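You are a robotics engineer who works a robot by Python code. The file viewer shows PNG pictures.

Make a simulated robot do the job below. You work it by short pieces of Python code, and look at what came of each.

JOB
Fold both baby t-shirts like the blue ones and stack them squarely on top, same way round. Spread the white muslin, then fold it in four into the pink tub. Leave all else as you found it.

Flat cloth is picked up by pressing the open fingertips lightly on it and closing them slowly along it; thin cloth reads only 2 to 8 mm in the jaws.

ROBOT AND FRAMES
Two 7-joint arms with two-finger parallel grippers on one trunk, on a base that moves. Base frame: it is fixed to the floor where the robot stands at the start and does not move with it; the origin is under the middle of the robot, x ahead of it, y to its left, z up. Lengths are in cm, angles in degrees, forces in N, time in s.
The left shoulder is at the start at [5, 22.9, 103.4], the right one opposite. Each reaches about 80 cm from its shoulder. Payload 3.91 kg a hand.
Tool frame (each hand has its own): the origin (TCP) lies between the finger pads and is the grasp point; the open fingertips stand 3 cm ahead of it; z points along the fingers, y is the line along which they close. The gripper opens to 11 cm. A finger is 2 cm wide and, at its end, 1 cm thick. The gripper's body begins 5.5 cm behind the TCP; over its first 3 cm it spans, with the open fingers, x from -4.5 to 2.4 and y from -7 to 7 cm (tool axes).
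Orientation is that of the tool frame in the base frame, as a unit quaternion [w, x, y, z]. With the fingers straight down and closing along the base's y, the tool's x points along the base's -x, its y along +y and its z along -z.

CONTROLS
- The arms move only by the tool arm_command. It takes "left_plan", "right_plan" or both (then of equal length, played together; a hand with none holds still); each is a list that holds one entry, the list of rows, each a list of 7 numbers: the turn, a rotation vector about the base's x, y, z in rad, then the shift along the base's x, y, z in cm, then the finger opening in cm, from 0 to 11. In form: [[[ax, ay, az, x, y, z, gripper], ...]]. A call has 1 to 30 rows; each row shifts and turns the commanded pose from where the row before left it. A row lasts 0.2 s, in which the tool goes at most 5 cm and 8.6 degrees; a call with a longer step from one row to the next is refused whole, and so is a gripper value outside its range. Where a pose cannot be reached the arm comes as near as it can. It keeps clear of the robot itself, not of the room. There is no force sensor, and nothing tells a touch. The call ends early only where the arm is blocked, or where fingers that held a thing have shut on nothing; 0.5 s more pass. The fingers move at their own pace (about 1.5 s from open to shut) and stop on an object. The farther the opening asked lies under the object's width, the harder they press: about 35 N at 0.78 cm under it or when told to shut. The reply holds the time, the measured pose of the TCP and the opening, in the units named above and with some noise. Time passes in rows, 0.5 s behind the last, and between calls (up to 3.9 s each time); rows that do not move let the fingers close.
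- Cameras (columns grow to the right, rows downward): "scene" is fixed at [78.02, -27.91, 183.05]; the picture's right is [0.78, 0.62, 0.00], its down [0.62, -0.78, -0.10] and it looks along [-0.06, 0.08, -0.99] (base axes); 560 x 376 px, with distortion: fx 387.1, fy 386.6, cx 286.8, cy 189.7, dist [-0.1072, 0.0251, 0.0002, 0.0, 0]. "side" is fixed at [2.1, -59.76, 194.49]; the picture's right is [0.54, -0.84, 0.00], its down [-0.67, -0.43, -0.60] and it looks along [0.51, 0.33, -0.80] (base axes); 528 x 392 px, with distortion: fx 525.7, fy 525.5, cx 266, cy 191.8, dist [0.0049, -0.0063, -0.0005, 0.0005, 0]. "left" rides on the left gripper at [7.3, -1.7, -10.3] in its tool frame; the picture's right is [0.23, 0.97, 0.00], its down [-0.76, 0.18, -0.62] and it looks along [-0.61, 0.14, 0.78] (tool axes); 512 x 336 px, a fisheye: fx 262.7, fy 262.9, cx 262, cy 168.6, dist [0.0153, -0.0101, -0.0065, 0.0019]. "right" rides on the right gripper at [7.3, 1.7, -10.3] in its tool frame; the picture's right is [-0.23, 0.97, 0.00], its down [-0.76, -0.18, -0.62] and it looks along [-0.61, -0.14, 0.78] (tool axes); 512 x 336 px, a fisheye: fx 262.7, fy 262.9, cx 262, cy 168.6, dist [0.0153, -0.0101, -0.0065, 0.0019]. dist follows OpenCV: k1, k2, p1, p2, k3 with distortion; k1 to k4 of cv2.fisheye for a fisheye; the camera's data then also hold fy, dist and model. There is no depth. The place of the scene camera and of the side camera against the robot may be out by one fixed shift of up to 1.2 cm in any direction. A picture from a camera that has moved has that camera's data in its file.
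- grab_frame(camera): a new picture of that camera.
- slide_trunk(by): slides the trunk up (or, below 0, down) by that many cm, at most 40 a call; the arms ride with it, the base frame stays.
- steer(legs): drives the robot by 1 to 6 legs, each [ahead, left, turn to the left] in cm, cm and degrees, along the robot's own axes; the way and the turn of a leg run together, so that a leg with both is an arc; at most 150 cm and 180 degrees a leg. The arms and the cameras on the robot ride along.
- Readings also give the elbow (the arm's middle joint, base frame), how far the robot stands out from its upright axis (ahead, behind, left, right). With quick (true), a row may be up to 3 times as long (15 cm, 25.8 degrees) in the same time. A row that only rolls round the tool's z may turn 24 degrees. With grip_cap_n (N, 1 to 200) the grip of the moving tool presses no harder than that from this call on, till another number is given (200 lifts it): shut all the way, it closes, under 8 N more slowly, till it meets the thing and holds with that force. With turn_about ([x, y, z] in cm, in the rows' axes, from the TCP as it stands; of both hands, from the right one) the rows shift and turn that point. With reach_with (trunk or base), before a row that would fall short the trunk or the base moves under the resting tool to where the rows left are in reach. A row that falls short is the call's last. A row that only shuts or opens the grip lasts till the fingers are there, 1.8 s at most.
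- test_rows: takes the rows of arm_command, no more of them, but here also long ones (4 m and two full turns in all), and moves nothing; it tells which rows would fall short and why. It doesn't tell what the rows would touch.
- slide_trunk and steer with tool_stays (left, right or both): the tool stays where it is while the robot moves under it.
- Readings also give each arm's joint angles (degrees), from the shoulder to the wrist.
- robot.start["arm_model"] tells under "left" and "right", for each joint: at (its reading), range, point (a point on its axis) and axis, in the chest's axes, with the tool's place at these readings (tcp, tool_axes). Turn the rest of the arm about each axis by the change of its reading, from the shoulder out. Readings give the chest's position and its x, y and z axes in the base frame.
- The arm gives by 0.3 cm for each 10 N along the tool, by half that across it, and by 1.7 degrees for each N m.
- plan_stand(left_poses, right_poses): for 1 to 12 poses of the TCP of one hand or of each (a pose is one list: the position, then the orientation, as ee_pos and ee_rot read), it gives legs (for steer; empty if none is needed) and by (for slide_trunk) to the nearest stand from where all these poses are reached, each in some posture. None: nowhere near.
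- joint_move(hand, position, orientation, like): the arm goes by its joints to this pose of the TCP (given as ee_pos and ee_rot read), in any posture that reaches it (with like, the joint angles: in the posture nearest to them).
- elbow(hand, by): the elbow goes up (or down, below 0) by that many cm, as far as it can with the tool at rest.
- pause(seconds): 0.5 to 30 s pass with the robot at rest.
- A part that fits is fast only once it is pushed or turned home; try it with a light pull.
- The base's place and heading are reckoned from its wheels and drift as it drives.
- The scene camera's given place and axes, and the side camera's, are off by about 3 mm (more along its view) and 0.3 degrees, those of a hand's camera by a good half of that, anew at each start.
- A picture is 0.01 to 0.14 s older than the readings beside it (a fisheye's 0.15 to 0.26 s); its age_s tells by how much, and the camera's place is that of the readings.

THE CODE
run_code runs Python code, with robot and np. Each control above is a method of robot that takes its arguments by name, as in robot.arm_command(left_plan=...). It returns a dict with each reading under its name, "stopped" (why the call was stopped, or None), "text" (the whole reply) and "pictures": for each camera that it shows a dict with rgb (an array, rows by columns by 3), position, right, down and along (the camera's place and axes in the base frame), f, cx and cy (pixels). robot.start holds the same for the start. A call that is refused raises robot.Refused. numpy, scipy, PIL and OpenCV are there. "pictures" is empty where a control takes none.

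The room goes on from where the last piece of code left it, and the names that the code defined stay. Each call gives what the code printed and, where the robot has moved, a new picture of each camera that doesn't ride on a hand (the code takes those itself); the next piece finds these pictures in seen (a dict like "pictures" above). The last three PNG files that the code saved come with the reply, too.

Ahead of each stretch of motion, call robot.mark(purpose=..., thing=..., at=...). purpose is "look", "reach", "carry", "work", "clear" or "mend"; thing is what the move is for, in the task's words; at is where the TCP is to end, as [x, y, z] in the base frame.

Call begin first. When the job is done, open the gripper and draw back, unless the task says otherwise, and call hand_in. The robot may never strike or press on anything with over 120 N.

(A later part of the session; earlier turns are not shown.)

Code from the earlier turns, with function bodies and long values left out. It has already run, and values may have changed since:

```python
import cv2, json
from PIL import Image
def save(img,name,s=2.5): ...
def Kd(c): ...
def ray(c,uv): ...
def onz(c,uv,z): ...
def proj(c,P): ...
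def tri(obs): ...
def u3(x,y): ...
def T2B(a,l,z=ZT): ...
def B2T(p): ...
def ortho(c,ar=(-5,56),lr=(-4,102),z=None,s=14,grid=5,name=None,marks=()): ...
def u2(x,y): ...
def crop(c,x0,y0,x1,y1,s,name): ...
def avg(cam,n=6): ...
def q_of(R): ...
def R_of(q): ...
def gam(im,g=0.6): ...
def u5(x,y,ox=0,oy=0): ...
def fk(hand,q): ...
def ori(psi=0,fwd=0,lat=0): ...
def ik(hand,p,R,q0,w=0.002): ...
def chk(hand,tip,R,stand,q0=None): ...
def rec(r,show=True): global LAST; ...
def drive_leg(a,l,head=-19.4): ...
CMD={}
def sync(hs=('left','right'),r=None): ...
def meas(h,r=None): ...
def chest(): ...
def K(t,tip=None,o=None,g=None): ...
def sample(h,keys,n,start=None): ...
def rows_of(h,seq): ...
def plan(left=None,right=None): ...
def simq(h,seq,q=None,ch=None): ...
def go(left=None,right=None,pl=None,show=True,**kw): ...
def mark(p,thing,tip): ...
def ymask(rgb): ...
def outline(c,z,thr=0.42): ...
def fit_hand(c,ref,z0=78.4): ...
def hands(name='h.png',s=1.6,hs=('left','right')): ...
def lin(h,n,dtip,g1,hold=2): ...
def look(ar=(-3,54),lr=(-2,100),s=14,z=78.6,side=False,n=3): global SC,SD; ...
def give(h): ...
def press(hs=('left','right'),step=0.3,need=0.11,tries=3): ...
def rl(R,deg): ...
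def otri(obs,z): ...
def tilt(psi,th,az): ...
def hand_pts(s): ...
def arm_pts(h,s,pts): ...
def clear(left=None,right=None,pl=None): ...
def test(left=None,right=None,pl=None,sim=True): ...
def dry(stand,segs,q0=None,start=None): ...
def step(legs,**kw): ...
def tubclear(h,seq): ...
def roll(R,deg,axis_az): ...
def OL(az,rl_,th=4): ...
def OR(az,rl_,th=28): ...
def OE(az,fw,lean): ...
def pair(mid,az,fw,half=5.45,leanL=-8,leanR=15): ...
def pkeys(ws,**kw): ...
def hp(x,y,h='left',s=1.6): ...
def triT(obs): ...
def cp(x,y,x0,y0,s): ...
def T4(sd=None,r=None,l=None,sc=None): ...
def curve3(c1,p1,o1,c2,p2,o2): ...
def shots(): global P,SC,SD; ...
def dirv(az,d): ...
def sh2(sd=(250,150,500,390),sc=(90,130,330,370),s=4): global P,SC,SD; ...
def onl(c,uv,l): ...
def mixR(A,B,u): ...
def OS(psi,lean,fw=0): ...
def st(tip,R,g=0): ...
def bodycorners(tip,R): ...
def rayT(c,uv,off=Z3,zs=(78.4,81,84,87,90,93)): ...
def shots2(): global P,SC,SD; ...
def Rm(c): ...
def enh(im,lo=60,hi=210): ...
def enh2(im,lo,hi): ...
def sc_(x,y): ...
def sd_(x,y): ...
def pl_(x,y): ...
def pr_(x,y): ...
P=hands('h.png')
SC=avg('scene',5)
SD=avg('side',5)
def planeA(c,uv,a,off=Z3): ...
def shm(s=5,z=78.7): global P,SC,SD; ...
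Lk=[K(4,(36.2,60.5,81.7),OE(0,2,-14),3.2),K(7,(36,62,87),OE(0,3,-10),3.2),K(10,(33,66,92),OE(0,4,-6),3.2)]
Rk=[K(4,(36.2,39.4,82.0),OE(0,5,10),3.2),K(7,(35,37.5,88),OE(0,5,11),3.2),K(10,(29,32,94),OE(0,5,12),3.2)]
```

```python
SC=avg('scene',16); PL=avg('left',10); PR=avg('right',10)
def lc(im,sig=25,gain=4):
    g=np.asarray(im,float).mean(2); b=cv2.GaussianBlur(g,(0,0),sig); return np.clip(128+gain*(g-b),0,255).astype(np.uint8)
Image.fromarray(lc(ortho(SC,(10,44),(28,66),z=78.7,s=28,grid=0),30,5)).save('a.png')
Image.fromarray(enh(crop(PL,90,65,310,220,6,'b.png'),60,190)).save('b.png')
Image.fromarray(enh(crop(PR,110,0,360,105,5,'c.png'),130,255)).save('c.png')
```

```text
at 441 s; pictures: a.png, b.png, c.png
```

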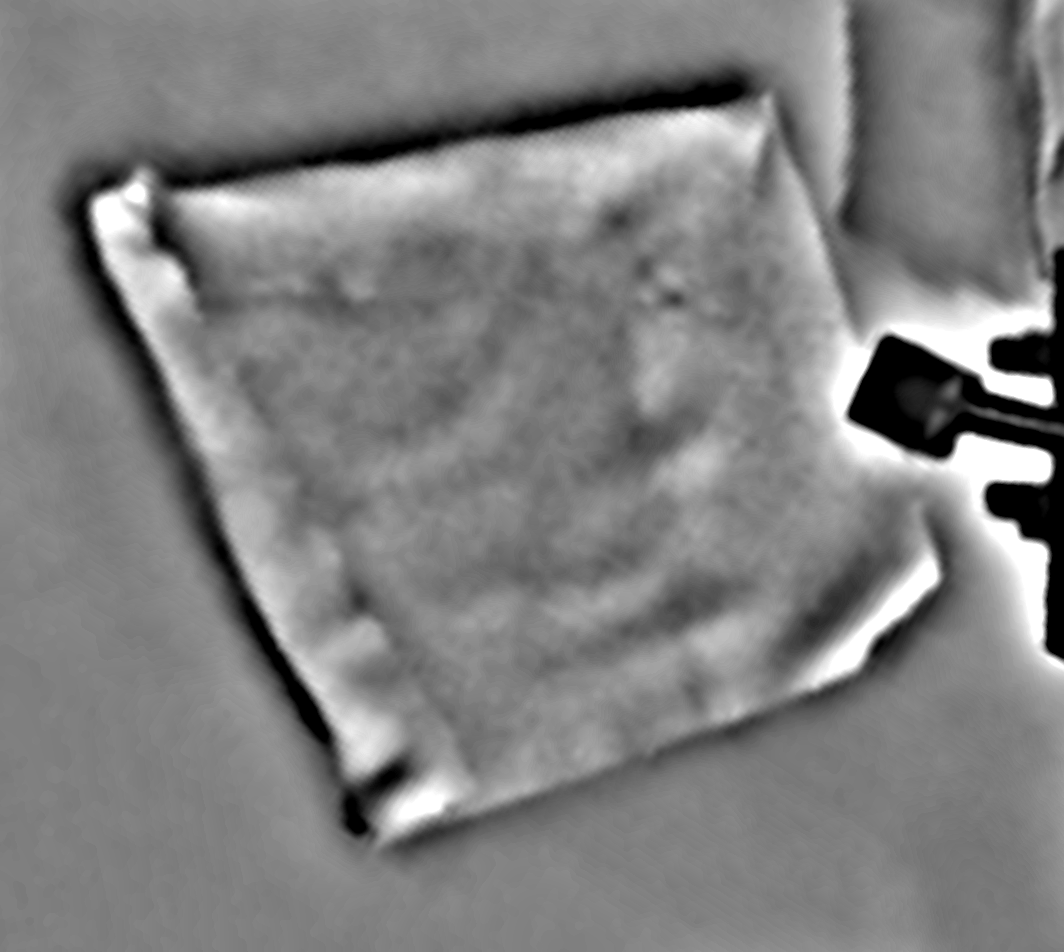

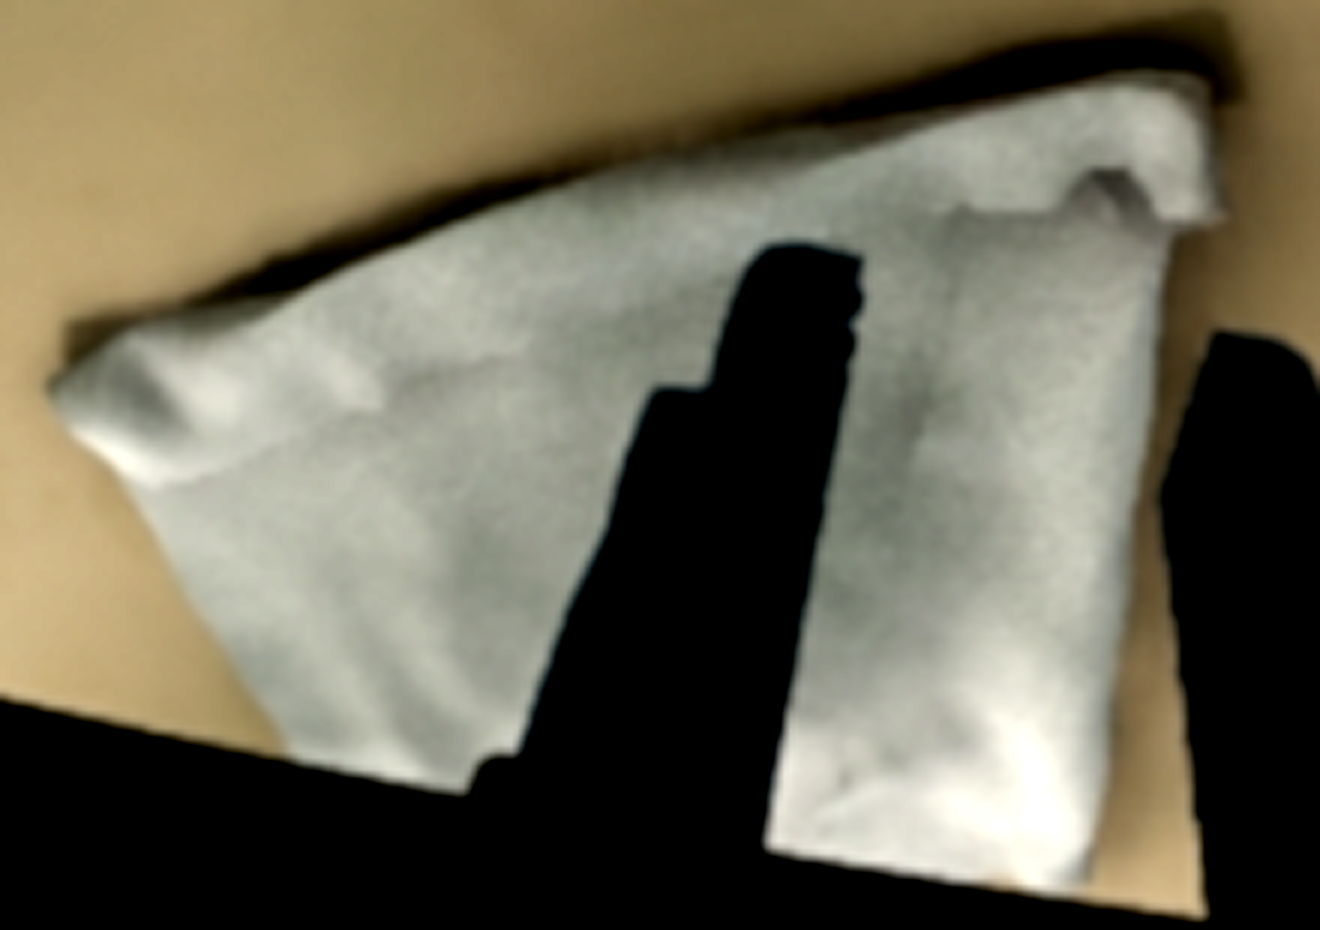

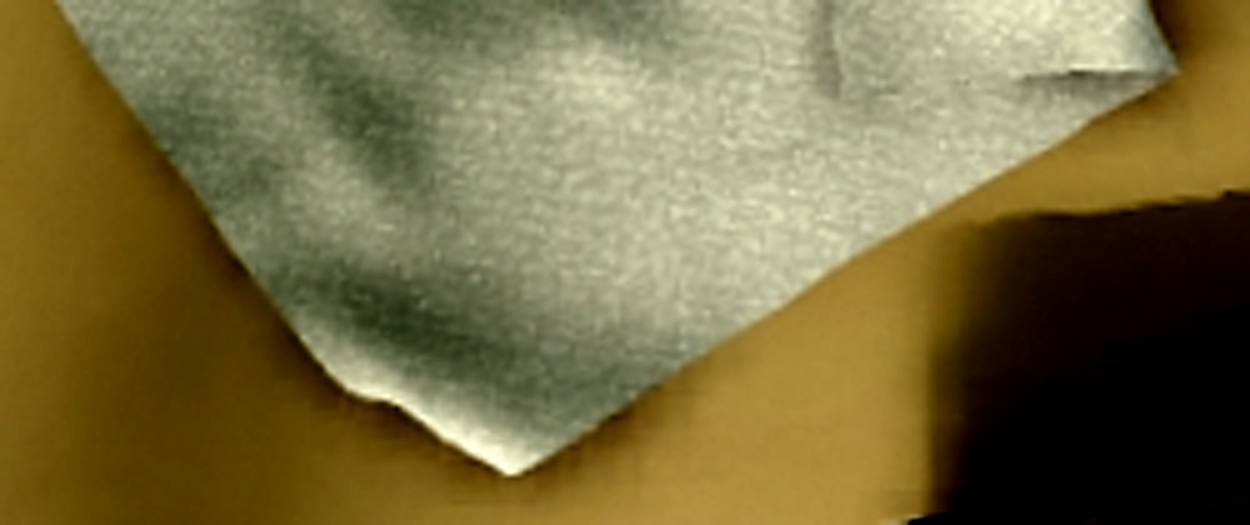

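```python
c0,R0=chest(); ST=(c0[0],c0[1],c0[2],2.6)
AZ=-19
RL1=OE(AZ,4,0); RR1=OE(AZ-10,4,8)
seg0=([K(8,(18,56,88),RL1),K(11,(16.2,52,78),RL1)],[K(8,(23,34.5,88),RR1),K(11,(23,34.5,78),RR1)])
seg1=([K(6,(22,55,92),OE(-12,8,0)),K(14,(30,58,111),OE(0,12,0))],[K(6,(26,36,92),OE(-12,8,8)),K(14,(30,38,111),OE(0,14,8))])
for ll,fw in ((0,25),(12,20),(20,15)):
    seg2=([K(4,(37,59,106),OE(0,20,0)),K(16,(9.5,59,81.5),OE(0,fw,ll))],[K(4,(37,38.5,106),OE(0,20,8)),K(16,(9.5,38.5,81.5),OE(0,25,8))])
    dry(ST,[seg0,seg1,seg2]); print()
```

```text
seg: arms 7.0(row 10) lwall 7.0 bwall 15.0 | left err 0.00 q [85, 28, -106, 104, 77, -71, -32] | right err 0.00 q [71, 33, -87, 97, -112, 77, 6]
seg: arms 5.9(row 5) lwall 10.1 bwall 16.9 | left err 0.00 q [114, 24, -89, 71, 99, -98, -45] | right err 0.00 q [103, 20, -72, 74, -91, 101, -33]
seg: arms 7.6(row 0) lwall 4.0 bwall 11.3 | left err 0.00 q [85, 47, -111, 139, 43, -79, 8] | right err 0.00 q [69, 33, -96, 134, -141, 88, 14]

seg: arms 7.0(row 10) lwall 7.0 bwall 15.0 | left err 0.00 q [85, 28, -106, 104, 77, -71, -32] | right err 0.00 q [71, 33, -87, 97, -112, 77, 6]
seg: arms 5.9(row 5) lwall 10.1 bwall 16.9 | left err 0.00 q [114, 24, -89, 71, 99, -98, -45] | right err 0.00 q [103, 20, -72, 74, -91, 101, -33]
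seg: arms 3.8(row 15) lwall 8.7 bwall 11.3 | left err 0.00 q [90, 34, -113, 132, 56, -88, 13] | right err 0.00 q [69, 33, -96, 134, -141, 88, 14]

seg: arms 7.0(row 10) lwall 7.0 bwall 15.0 | left err 0.00 q [85, 28, -106, 104, 77, -71, -32] | right err 0.00 q [71, 33, -87, 97, -112, 77, 6]
seg: arms 5.9(row 5) lwall 10.1 bwall 16.9 | left err 0.00 q [114, 24, -89, 71, 99, -98, -45] | right err 0.00 q [103, 20, -72, 74, -91, 101, -33]
seg: arms 1.0(row 15) lwall 11.6 bwall 11.3 | left err 0.00 q [92, 27, -114, 126, 66, -93, 12] | right err 0.00 q [69, 33, -96, 134, -141, 88, 14]

at 441 s; pictures: none, as the robot has not moved
```

```python
RL1=OE(19,3,0); RR1=OE(38,3,5)
mark('reach','white muslin, near corners',(19,44,78))
Lk=[K(6,(21,58,88),mixR(CMD['left']['R'],RL1,0.7),2.8),K(10,(15.8,52.7,83),RL1,2.8)]
Rk=[K(6,(24.5,34,88),mixR(CMD['right']['R'],RR1,0.75),2.8),K(10,(23.2,35.2,83),RR1,2.8)]
test(Lk,Rk); go(Lk,Rk)
PL=avg('left',4); PR=avg('right',4)
Image.fromarray(enh(ortho(PL,(8,26),(44,64),z=77.8,s=45,grid=2),50,200)).save('a.png'); Image.fromarray(enh(ortho(PR,(14,32),(28,48),z=77.9,s=45,grid=2),70,255)).save('b.png')
```

```text
left rows 10 max step 2.76 max turn 2.4
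  ik err 0.0 end q [  91.   29. -103.  107.   84.  -78.    6.] elbow l range 80 84 end elbow [  6.  80. 112.]
right rows 10 max step 1.38 max turn 4.8
  ik err 0.0 end q [ 77.  31. -84.  91. -98.  84. -66.] elbow l range 5 7 end elbow [  8.   7. 106.]
every row is in reach
clear: arms 5.6 (row 9), left wall 7.9, back wall 14.7, lowest body z 90.8
t 444.5 stop None base [26.72, -12.1, -16.8] out [55.0, 30.0, 42.0, 43.0] chest z 111.92
  left tip [15.77 52.72 82.91] gap 2.88 q [90.6, 28.7, -103.7, 107.2, 83.4, -77.2, 5.9] elbow [  6.  80. 112.]
  right tip [23.24 35.17 83.13] gap 2.92 q [76.6, 30.5, -83.9, 91.1, -98.3, 84.7, -65.5] elbow [  8.   7. 106.]
   left meas-cmd [-0.03  0.02 -0.09] ang 0.2
   right meas-cmd [ 0.04 -0.03  0.13] ang 0.2
at 445 s; pictures: scene, side, a.png, b.png
```

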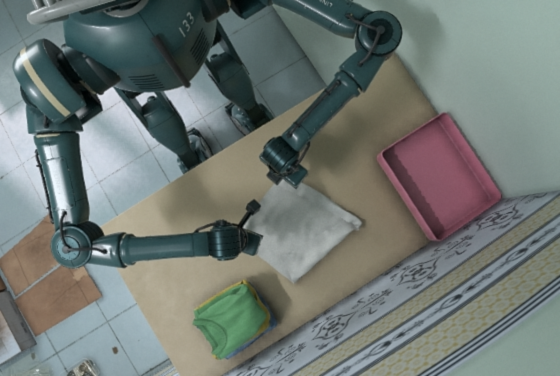

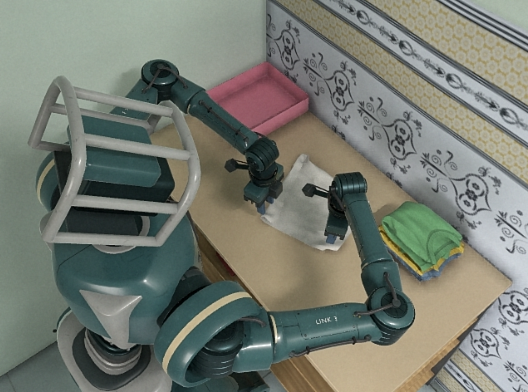

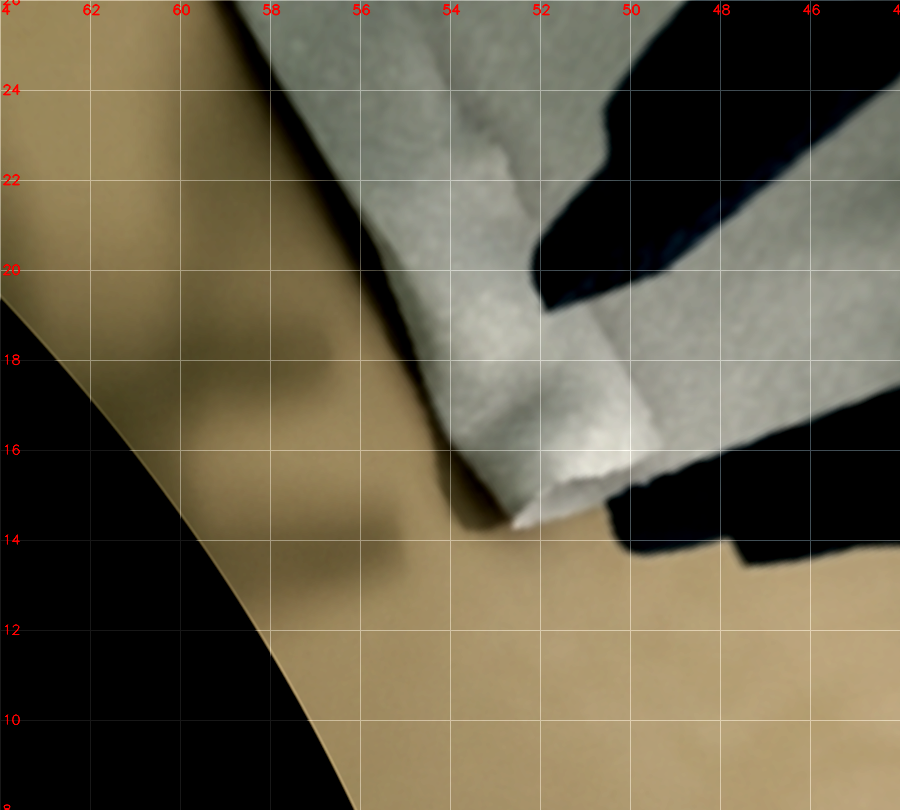

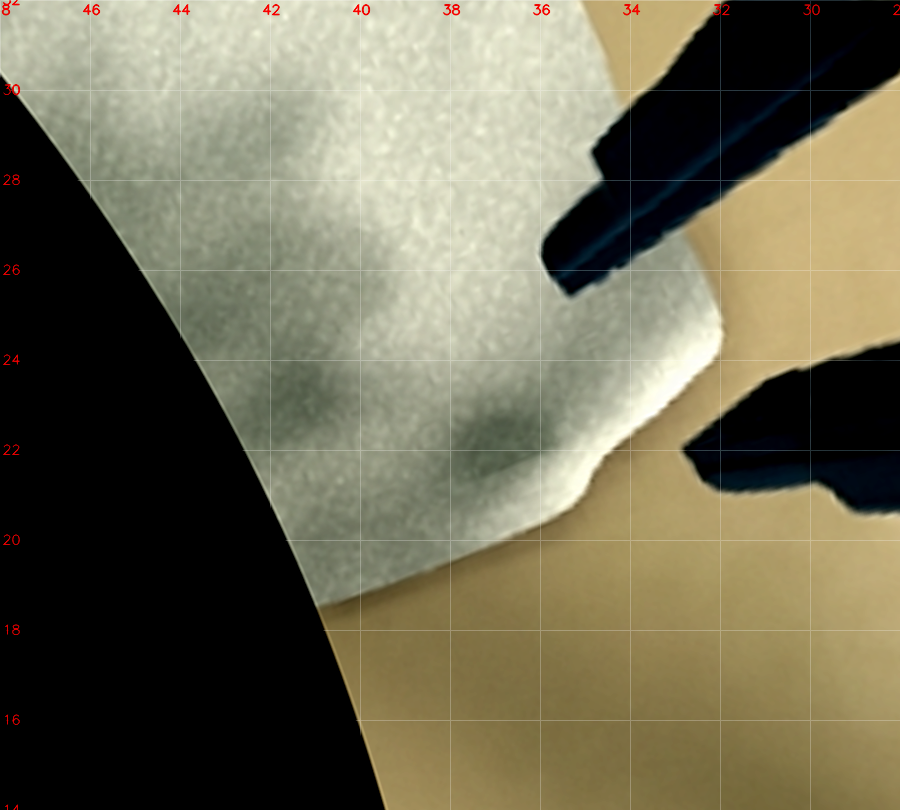

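```python
go([K(4,(15.85,52.0,77.85),RL1)],[K(4,(23.4,34.8,78.05),RR1)])
press(('left','right'),step=0.2,need=0.09,tries=4)
P=hands('a.png')
mark('work','white muslin: spread',(9.5,49,81.5))
go(pl={'left':lin('left',6,dirv(19,0.9)+[0,0,0.05],0,2),'right':lin('right',6,dirv(38,0.9)+[0,0,0.05],0,2)})
go([K(3,(18.5,53,83),OE(17,5,0))],[K(3,(25,35.5,83.2),OE(36,5,5))])
P=hands('h.png')
```

```text
t 446.1 stop None base [26.72, -12.1, -16.8] out [55.0, 30.0, 41.0, 43.0] chest z 111.92
  left tip [15.75 52.02 77.82] gap 2.88 q [85.0, 26.3, -106.5, 103.7, 77.6, -73.3, 6.7] elbow [  6.  79. 109.]
  right tip [23.41 34.79 78.17] gap 2.76 q [72.2, 29.9, -86.1, 88.0, -101.8, 79.8, -67.6] elbow [  8.   8. 103.]
   left meas-cmd [-0.1   0.02 -0.03] ang 0.2
   right meas-cmd [ 0.01 -0.01  0.12] ang 0.2
{'left': (0.13, array([15.75, 52.03, 77.78])), 'right': (0.15, array([23.4, 34.8, 78.2]))}
t 448.2 stop None base [26.72, -12.1, -16.8] out [56.0, 30.0, 41.0, 42.0] chest z 111.93
  left tip [16.64 52.32 77.83] gap 0.19 q [84.8, 26.4, -106.1, 101.9, 78.2, -73.0, 4.8] elbow [  6.  79. 109.]
  right tip [24.05 35.38 78.31] gap 0.21 q [72.4, 28.5, -85.9, 85.8, -101.5, 79.9, -68.3] elbow [  8.   8. 104.]
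   left meas-cmd [-0.06  0.03  0.13] ang 0.3
   right meas-cmd [-0.06  0.02  0.21] ang 0.1
t 449.4 stop None base [26.72, -12.09, -16.8] out [56.0, 30.0, 42.0, 43.0] chest z 111.91
  left tip [18.37 53.02 82.99] gap 0.19 q [90.9, 27.9, -103.8, 103.0, 82.6, -76.4, 1.0] elbow [  6.  80. 112.]
  right tip [25.02 35.52 83.3 ] gap 0.2 q [76.6, 29.6, -83.2, 88.4, -99.2, 83.3, -65.4] elbow [  8.   8. 106.]
   left meas-cmd [-0.13  0.02 -0.01] ang 0.5
   right meas-cmd [0.02 0.02 0.1 ] ang 0.3
at 449 s; pictures: scene, side, a.png, h.png
```

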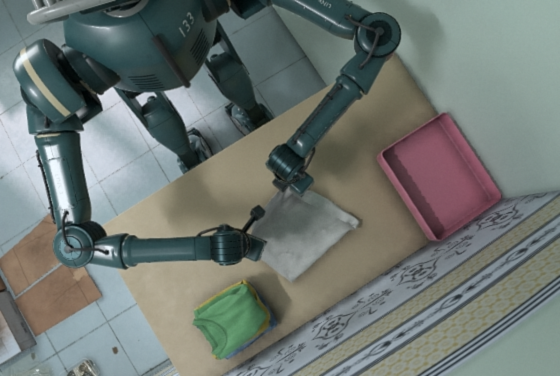

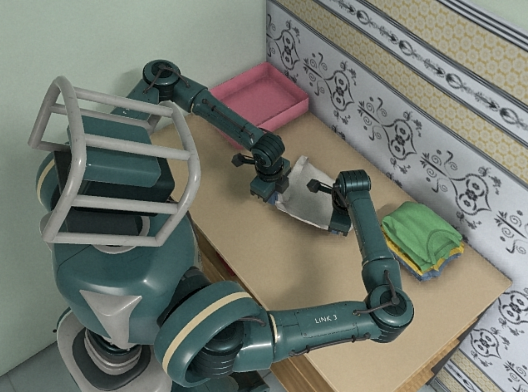

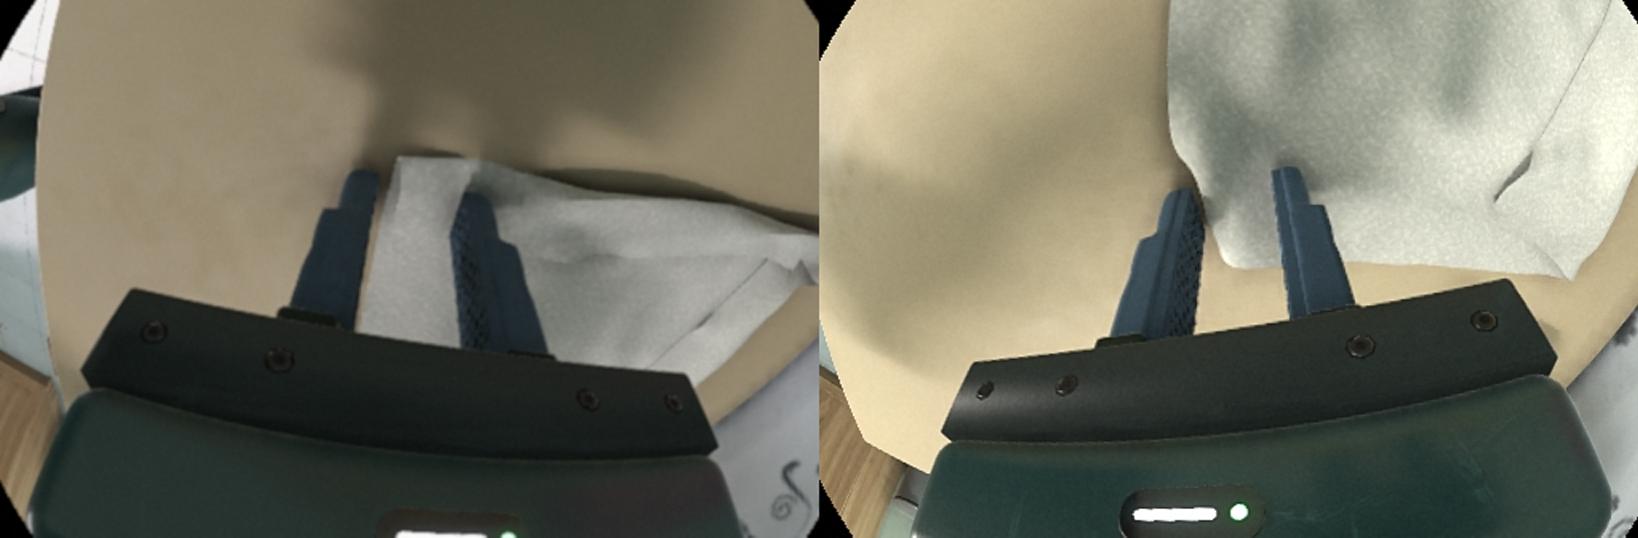

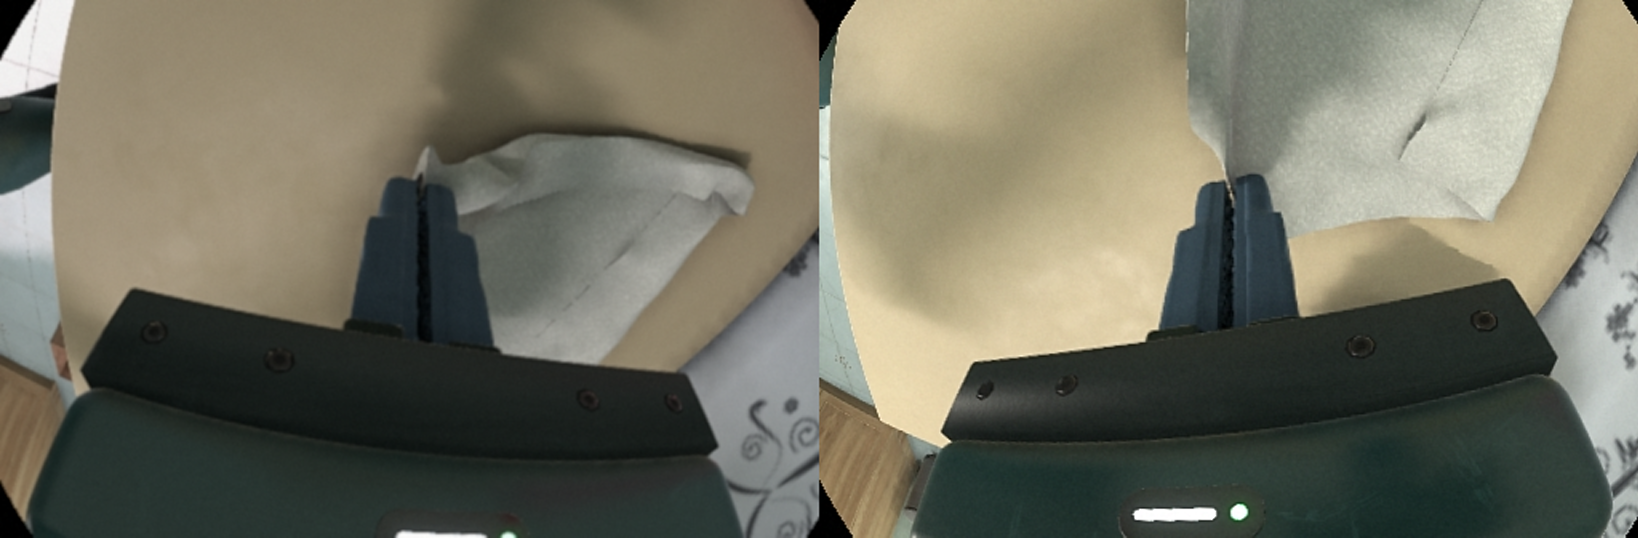

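```python
Lk=[K(4,(22,55,92),OE(11,7,0)),K(10,(25,58,110),OE(0,10,0))]
Rk=[K(4,(26,36.7,92.2),OE(30,7,6)),K(10,(25.3,39.3,110.2),OE(19,12,8))]
test(Lk,Rk); go(Lk,Rk)
SC=avg('scene',4); SD=avg('side',4); P=hands('h.png')
Image.fromarray(enh(crop(SC,200,120,390,290,5,'b.png'),30,200)).save('b.png'); Image.fromarray(enh(crop(SD,230,80,420,270,5,'c.png'),30,200)).save('c.png')
```

```text
left rows 10 max step 3.42 max turn 1.9
  ik err 0.0 end q [114.  30. -89.  84. 102. -99. -37.] elbow l range 80 81 end elbow [  3.  81. 123.]
right rows 10 max step 3.41 max turn 2.0
  ik err 0.0 end q [101.  23. -70.  83. -85. 101. -45.] elbow l range 8 11 end elbow [  9.  11. 118.]
every row is in reach
clear: arms 5.7 (row 0), left wall 10.9, back wall 18.5, lowest body z 92.7
t 451.8 stop None base [26.72, -12.09, -16.8] out [55.0, 30.0, 43.0, 40.0] chest z 112.01
  left tip [ 24.88  58.05 110.04] gap 0.18 q [113.5, 29.9, -87.9, 84.8, 101.2, -99.2, -36.4] elbow [  3.  81. 123.]
  right tip [ 25.26  39.34 110.38] gap 0.2 q [101.2, 22.7, -69.3, 82.9, -85.5, 101.8, -44.1] elbow [  9.  11. 118.]
   left meas-cmd [-0.12  0.05  0.04] ang 0.1
   right meas-cmd [-0.04  0.04  0.18] ang 0.4
at 452 s; pictures: scene, side, h.png, b.png, c.png
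```

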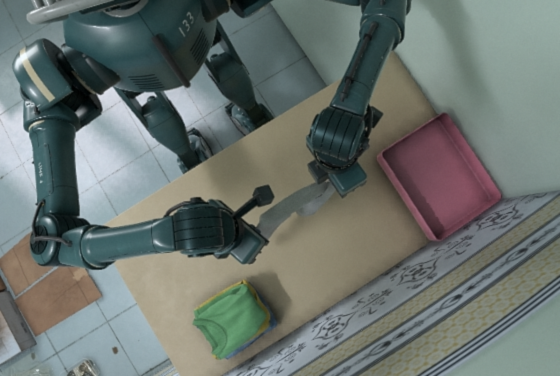

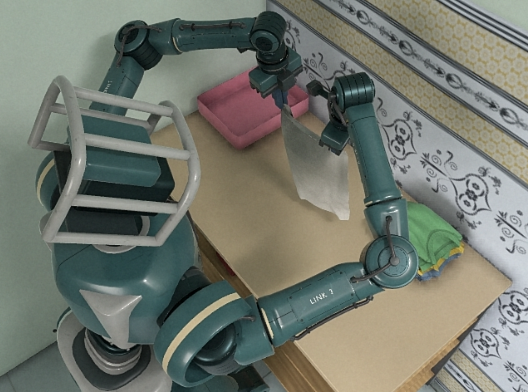

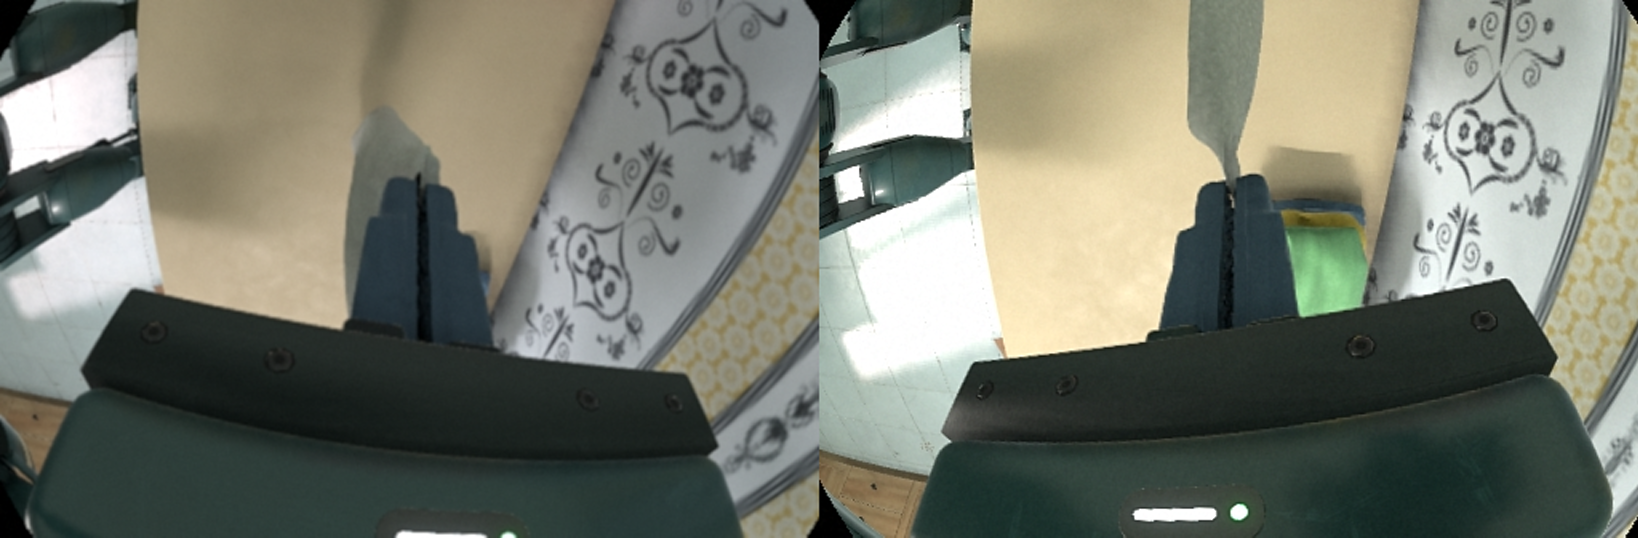

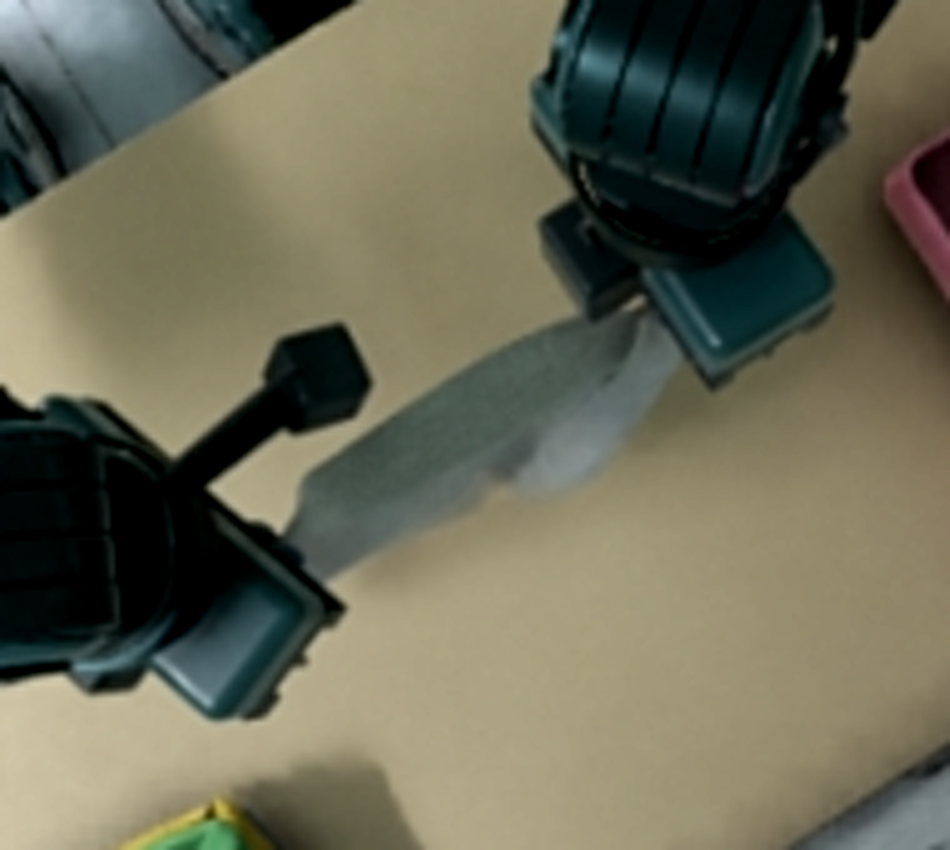

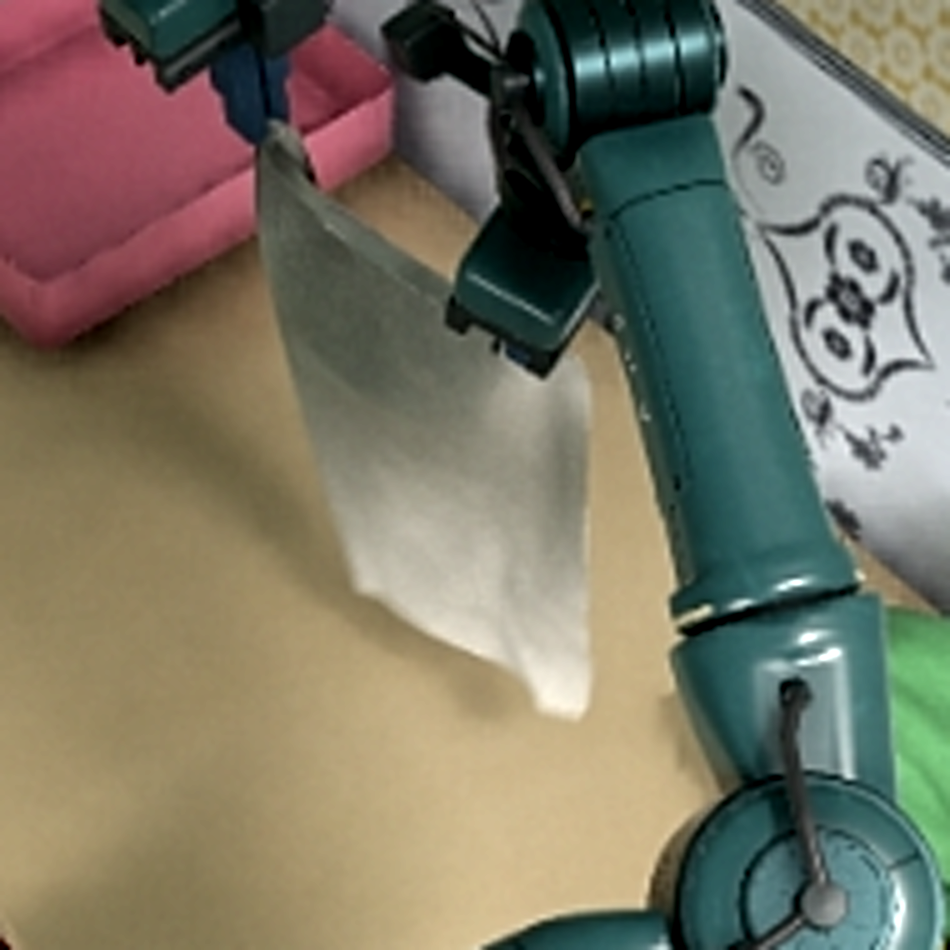

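```python
SC=avg('scene',8); SD=avg('side',8); PL=avg('left',4)
for nm,xy in (('BL',(358,590)),('Bm',(515,668)),('BR1',(540,712)),('BR2',(580,717))):
    print(nm,[planeA(SD,cp(*xy,230,80,5),a).tolist() for a in (22,24,26,28)])
Image.fromarray(lc(ortho(SC,(16,36),(32,64),z=84,s=32,grid=0),25,4)).save('a.png')
Image.fromarray(enh(ortho(SC,(16,36),(32,64),z=84,s=32,grid=2),50,170)).save('b.png')
Image.fromarray(enh(crop(PL,190,50,330,210,6,'c.png'),50,170)).save('c.png')
```

```text
BL [[22.0, 45.8, 88.6], [24.0, 47.8, 84.8], [26.0, 49.8, 81.0], [28.0, 51.9, 77.1]]
Bm [[22.0, 34.9, 94.0], [24.0, 36.6, 90.4], [26.0, 38.2, 86.8], [28.0, 39.9, 83.1]]
BR1 [[22.0, 33.0, 92.6], [24.0, 34.6, 89.0], [26.0, 36.2, 85.3], [28.0, 37.7, 81.6]]
BR2 [[22.0, 30.7, 94.9], [24.0, 32.2, 91.3], [26.0, 33.7, 87.7], [28.0, 35.2, 84.1]]
at 454 s; pictures: a.png, b.png, c.png
```

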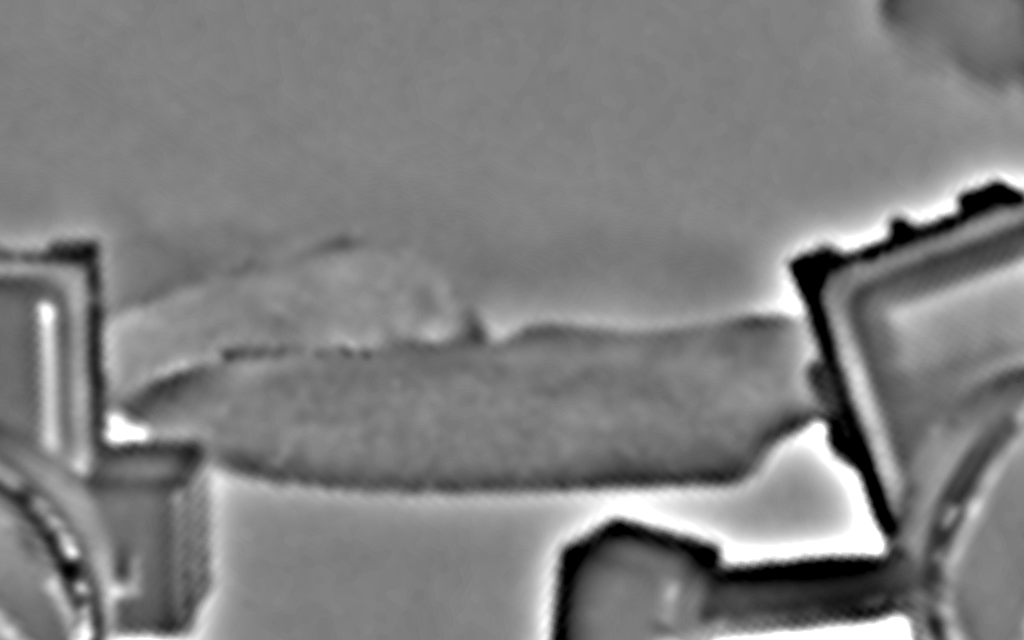

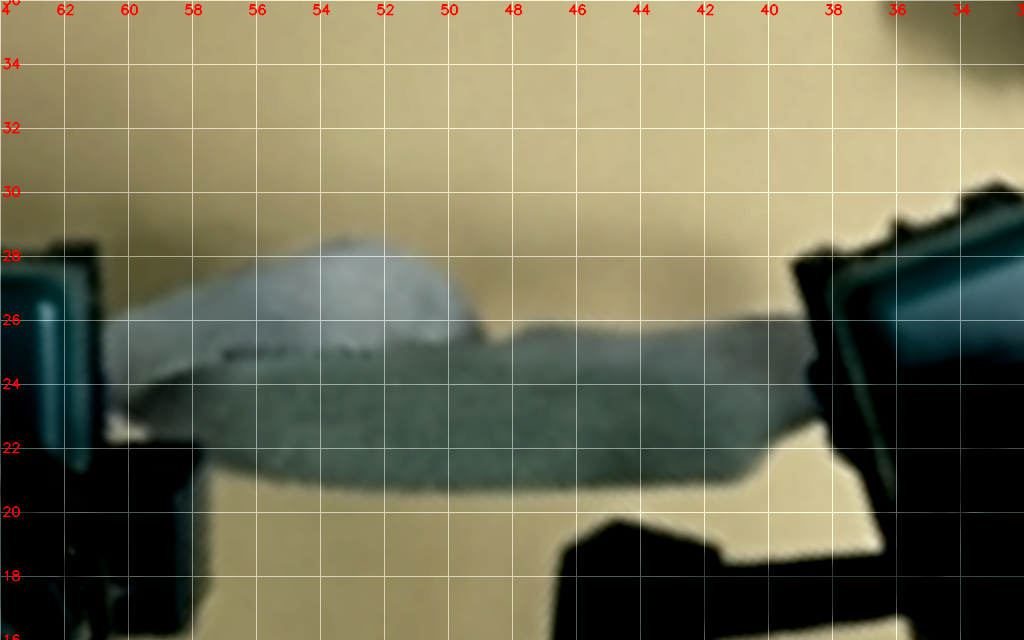

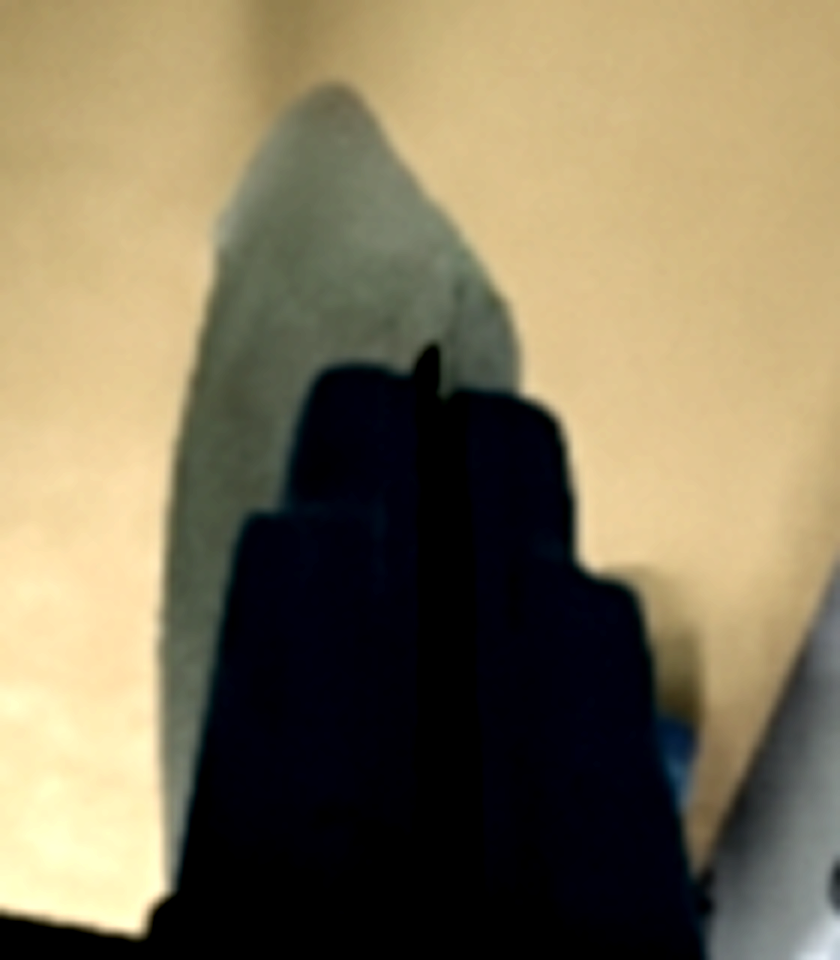

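```python
Lk=[K(4,(36.5,61,106.5),OE(0,20,0)),K(6,(35.5,61,103),OE(0,20,0)),K(13,(22,59.5,90.5),OE(0,22,3)),K(18,(12,58.5,82.5),OE(0,24,6))]
Rk=[K(4,(36.8,42.5,109.3),OE(19,22,6)),K(6,(35.8,42.4,105.4),OE(19,22,6)),K(13,(22.3,40.8,91.3),OE(19,24,6)),K(18,(12.3,39.7,82.7),OE(19,25,6))]
test(Lk,Rk)
```

```text
left rows 18 max step 4.73 max turn 2.5
  ik err 0.0 end q [  88.   40. -110.  132.   51.  -84.    8.] elbow l range 78 86 end elbow [  2.  85. 111.]
right rows 18 max step 4.72 max turn 2.5
  ik err 0.0 end q [  71.   36.  -92.  130. -134.   79.  -12.] elbow l range 4 17 end elbow [  6.   4. 103.]
every row is in reach
clear: arms 5.4 (row 17), left wall 6.2, back wall 10.7, lowest body z 87.5
at 454 s; pictures: scene, side
```

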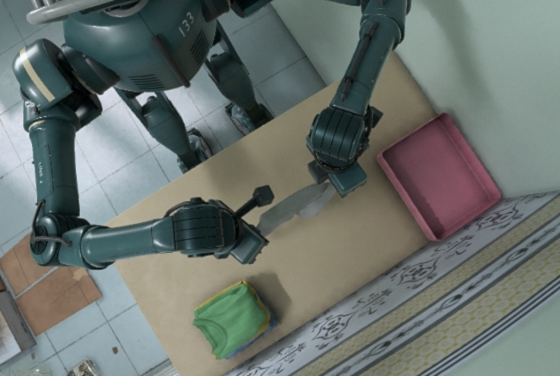

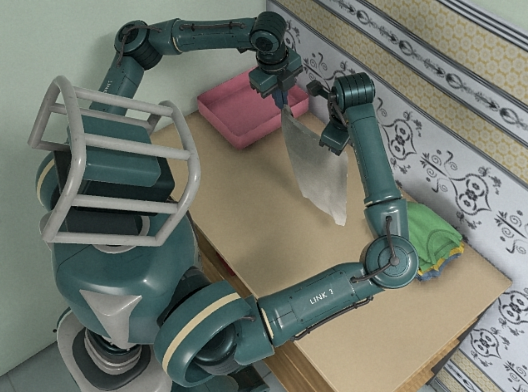

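```python
Lk=[K(6,(36.5,61,107.5),OE(0,20,0)),K(9,(35.5,61,103.5),OE(0,20,0)),K(16,(22,59.5,90.8),OE(0,22,3)),K(21,(11.8,58.5,82.5),OE(0,24,6))]
Rk=[K(6,(36.8,42.5,110),OE(19,22,6)),K(9,(35.8,42.4,105.6),OE(19,22,6)),K(16,(22.3,40.8,91.6),OE(19,24,6)),K(21,(12.1,39.7,82.7),OE(19,25,6))]
go(Lk,Rk); shm()
```

```text
t 458.4 stop None base [26.72, -12.1, -16.8] out [40.0, 30.0, 48.0, 45.0] chest z 111.87
  left tip [11.71 58.58 82.45] gap 0.18 q [89.3, 39.7, -111.2, 133.2, 50.7, -82.9, 8.7] elbow [  2.  85. 111.]
  right tip [12.1  39.68 82.86] gap 0.21 q [72.0, 36.0, -92.6, 130.2, -132.9, 78.9, -10.5] elbow [  6.   5. 104.]
   left meas-cmd [-0.09  0.08 -0.05] ang 0.4
   right meas-cmd [-0.   -0.02  0.16] ang 0.2
at 459 s; pictures: scene, side, h.png, b.png, c.png
```

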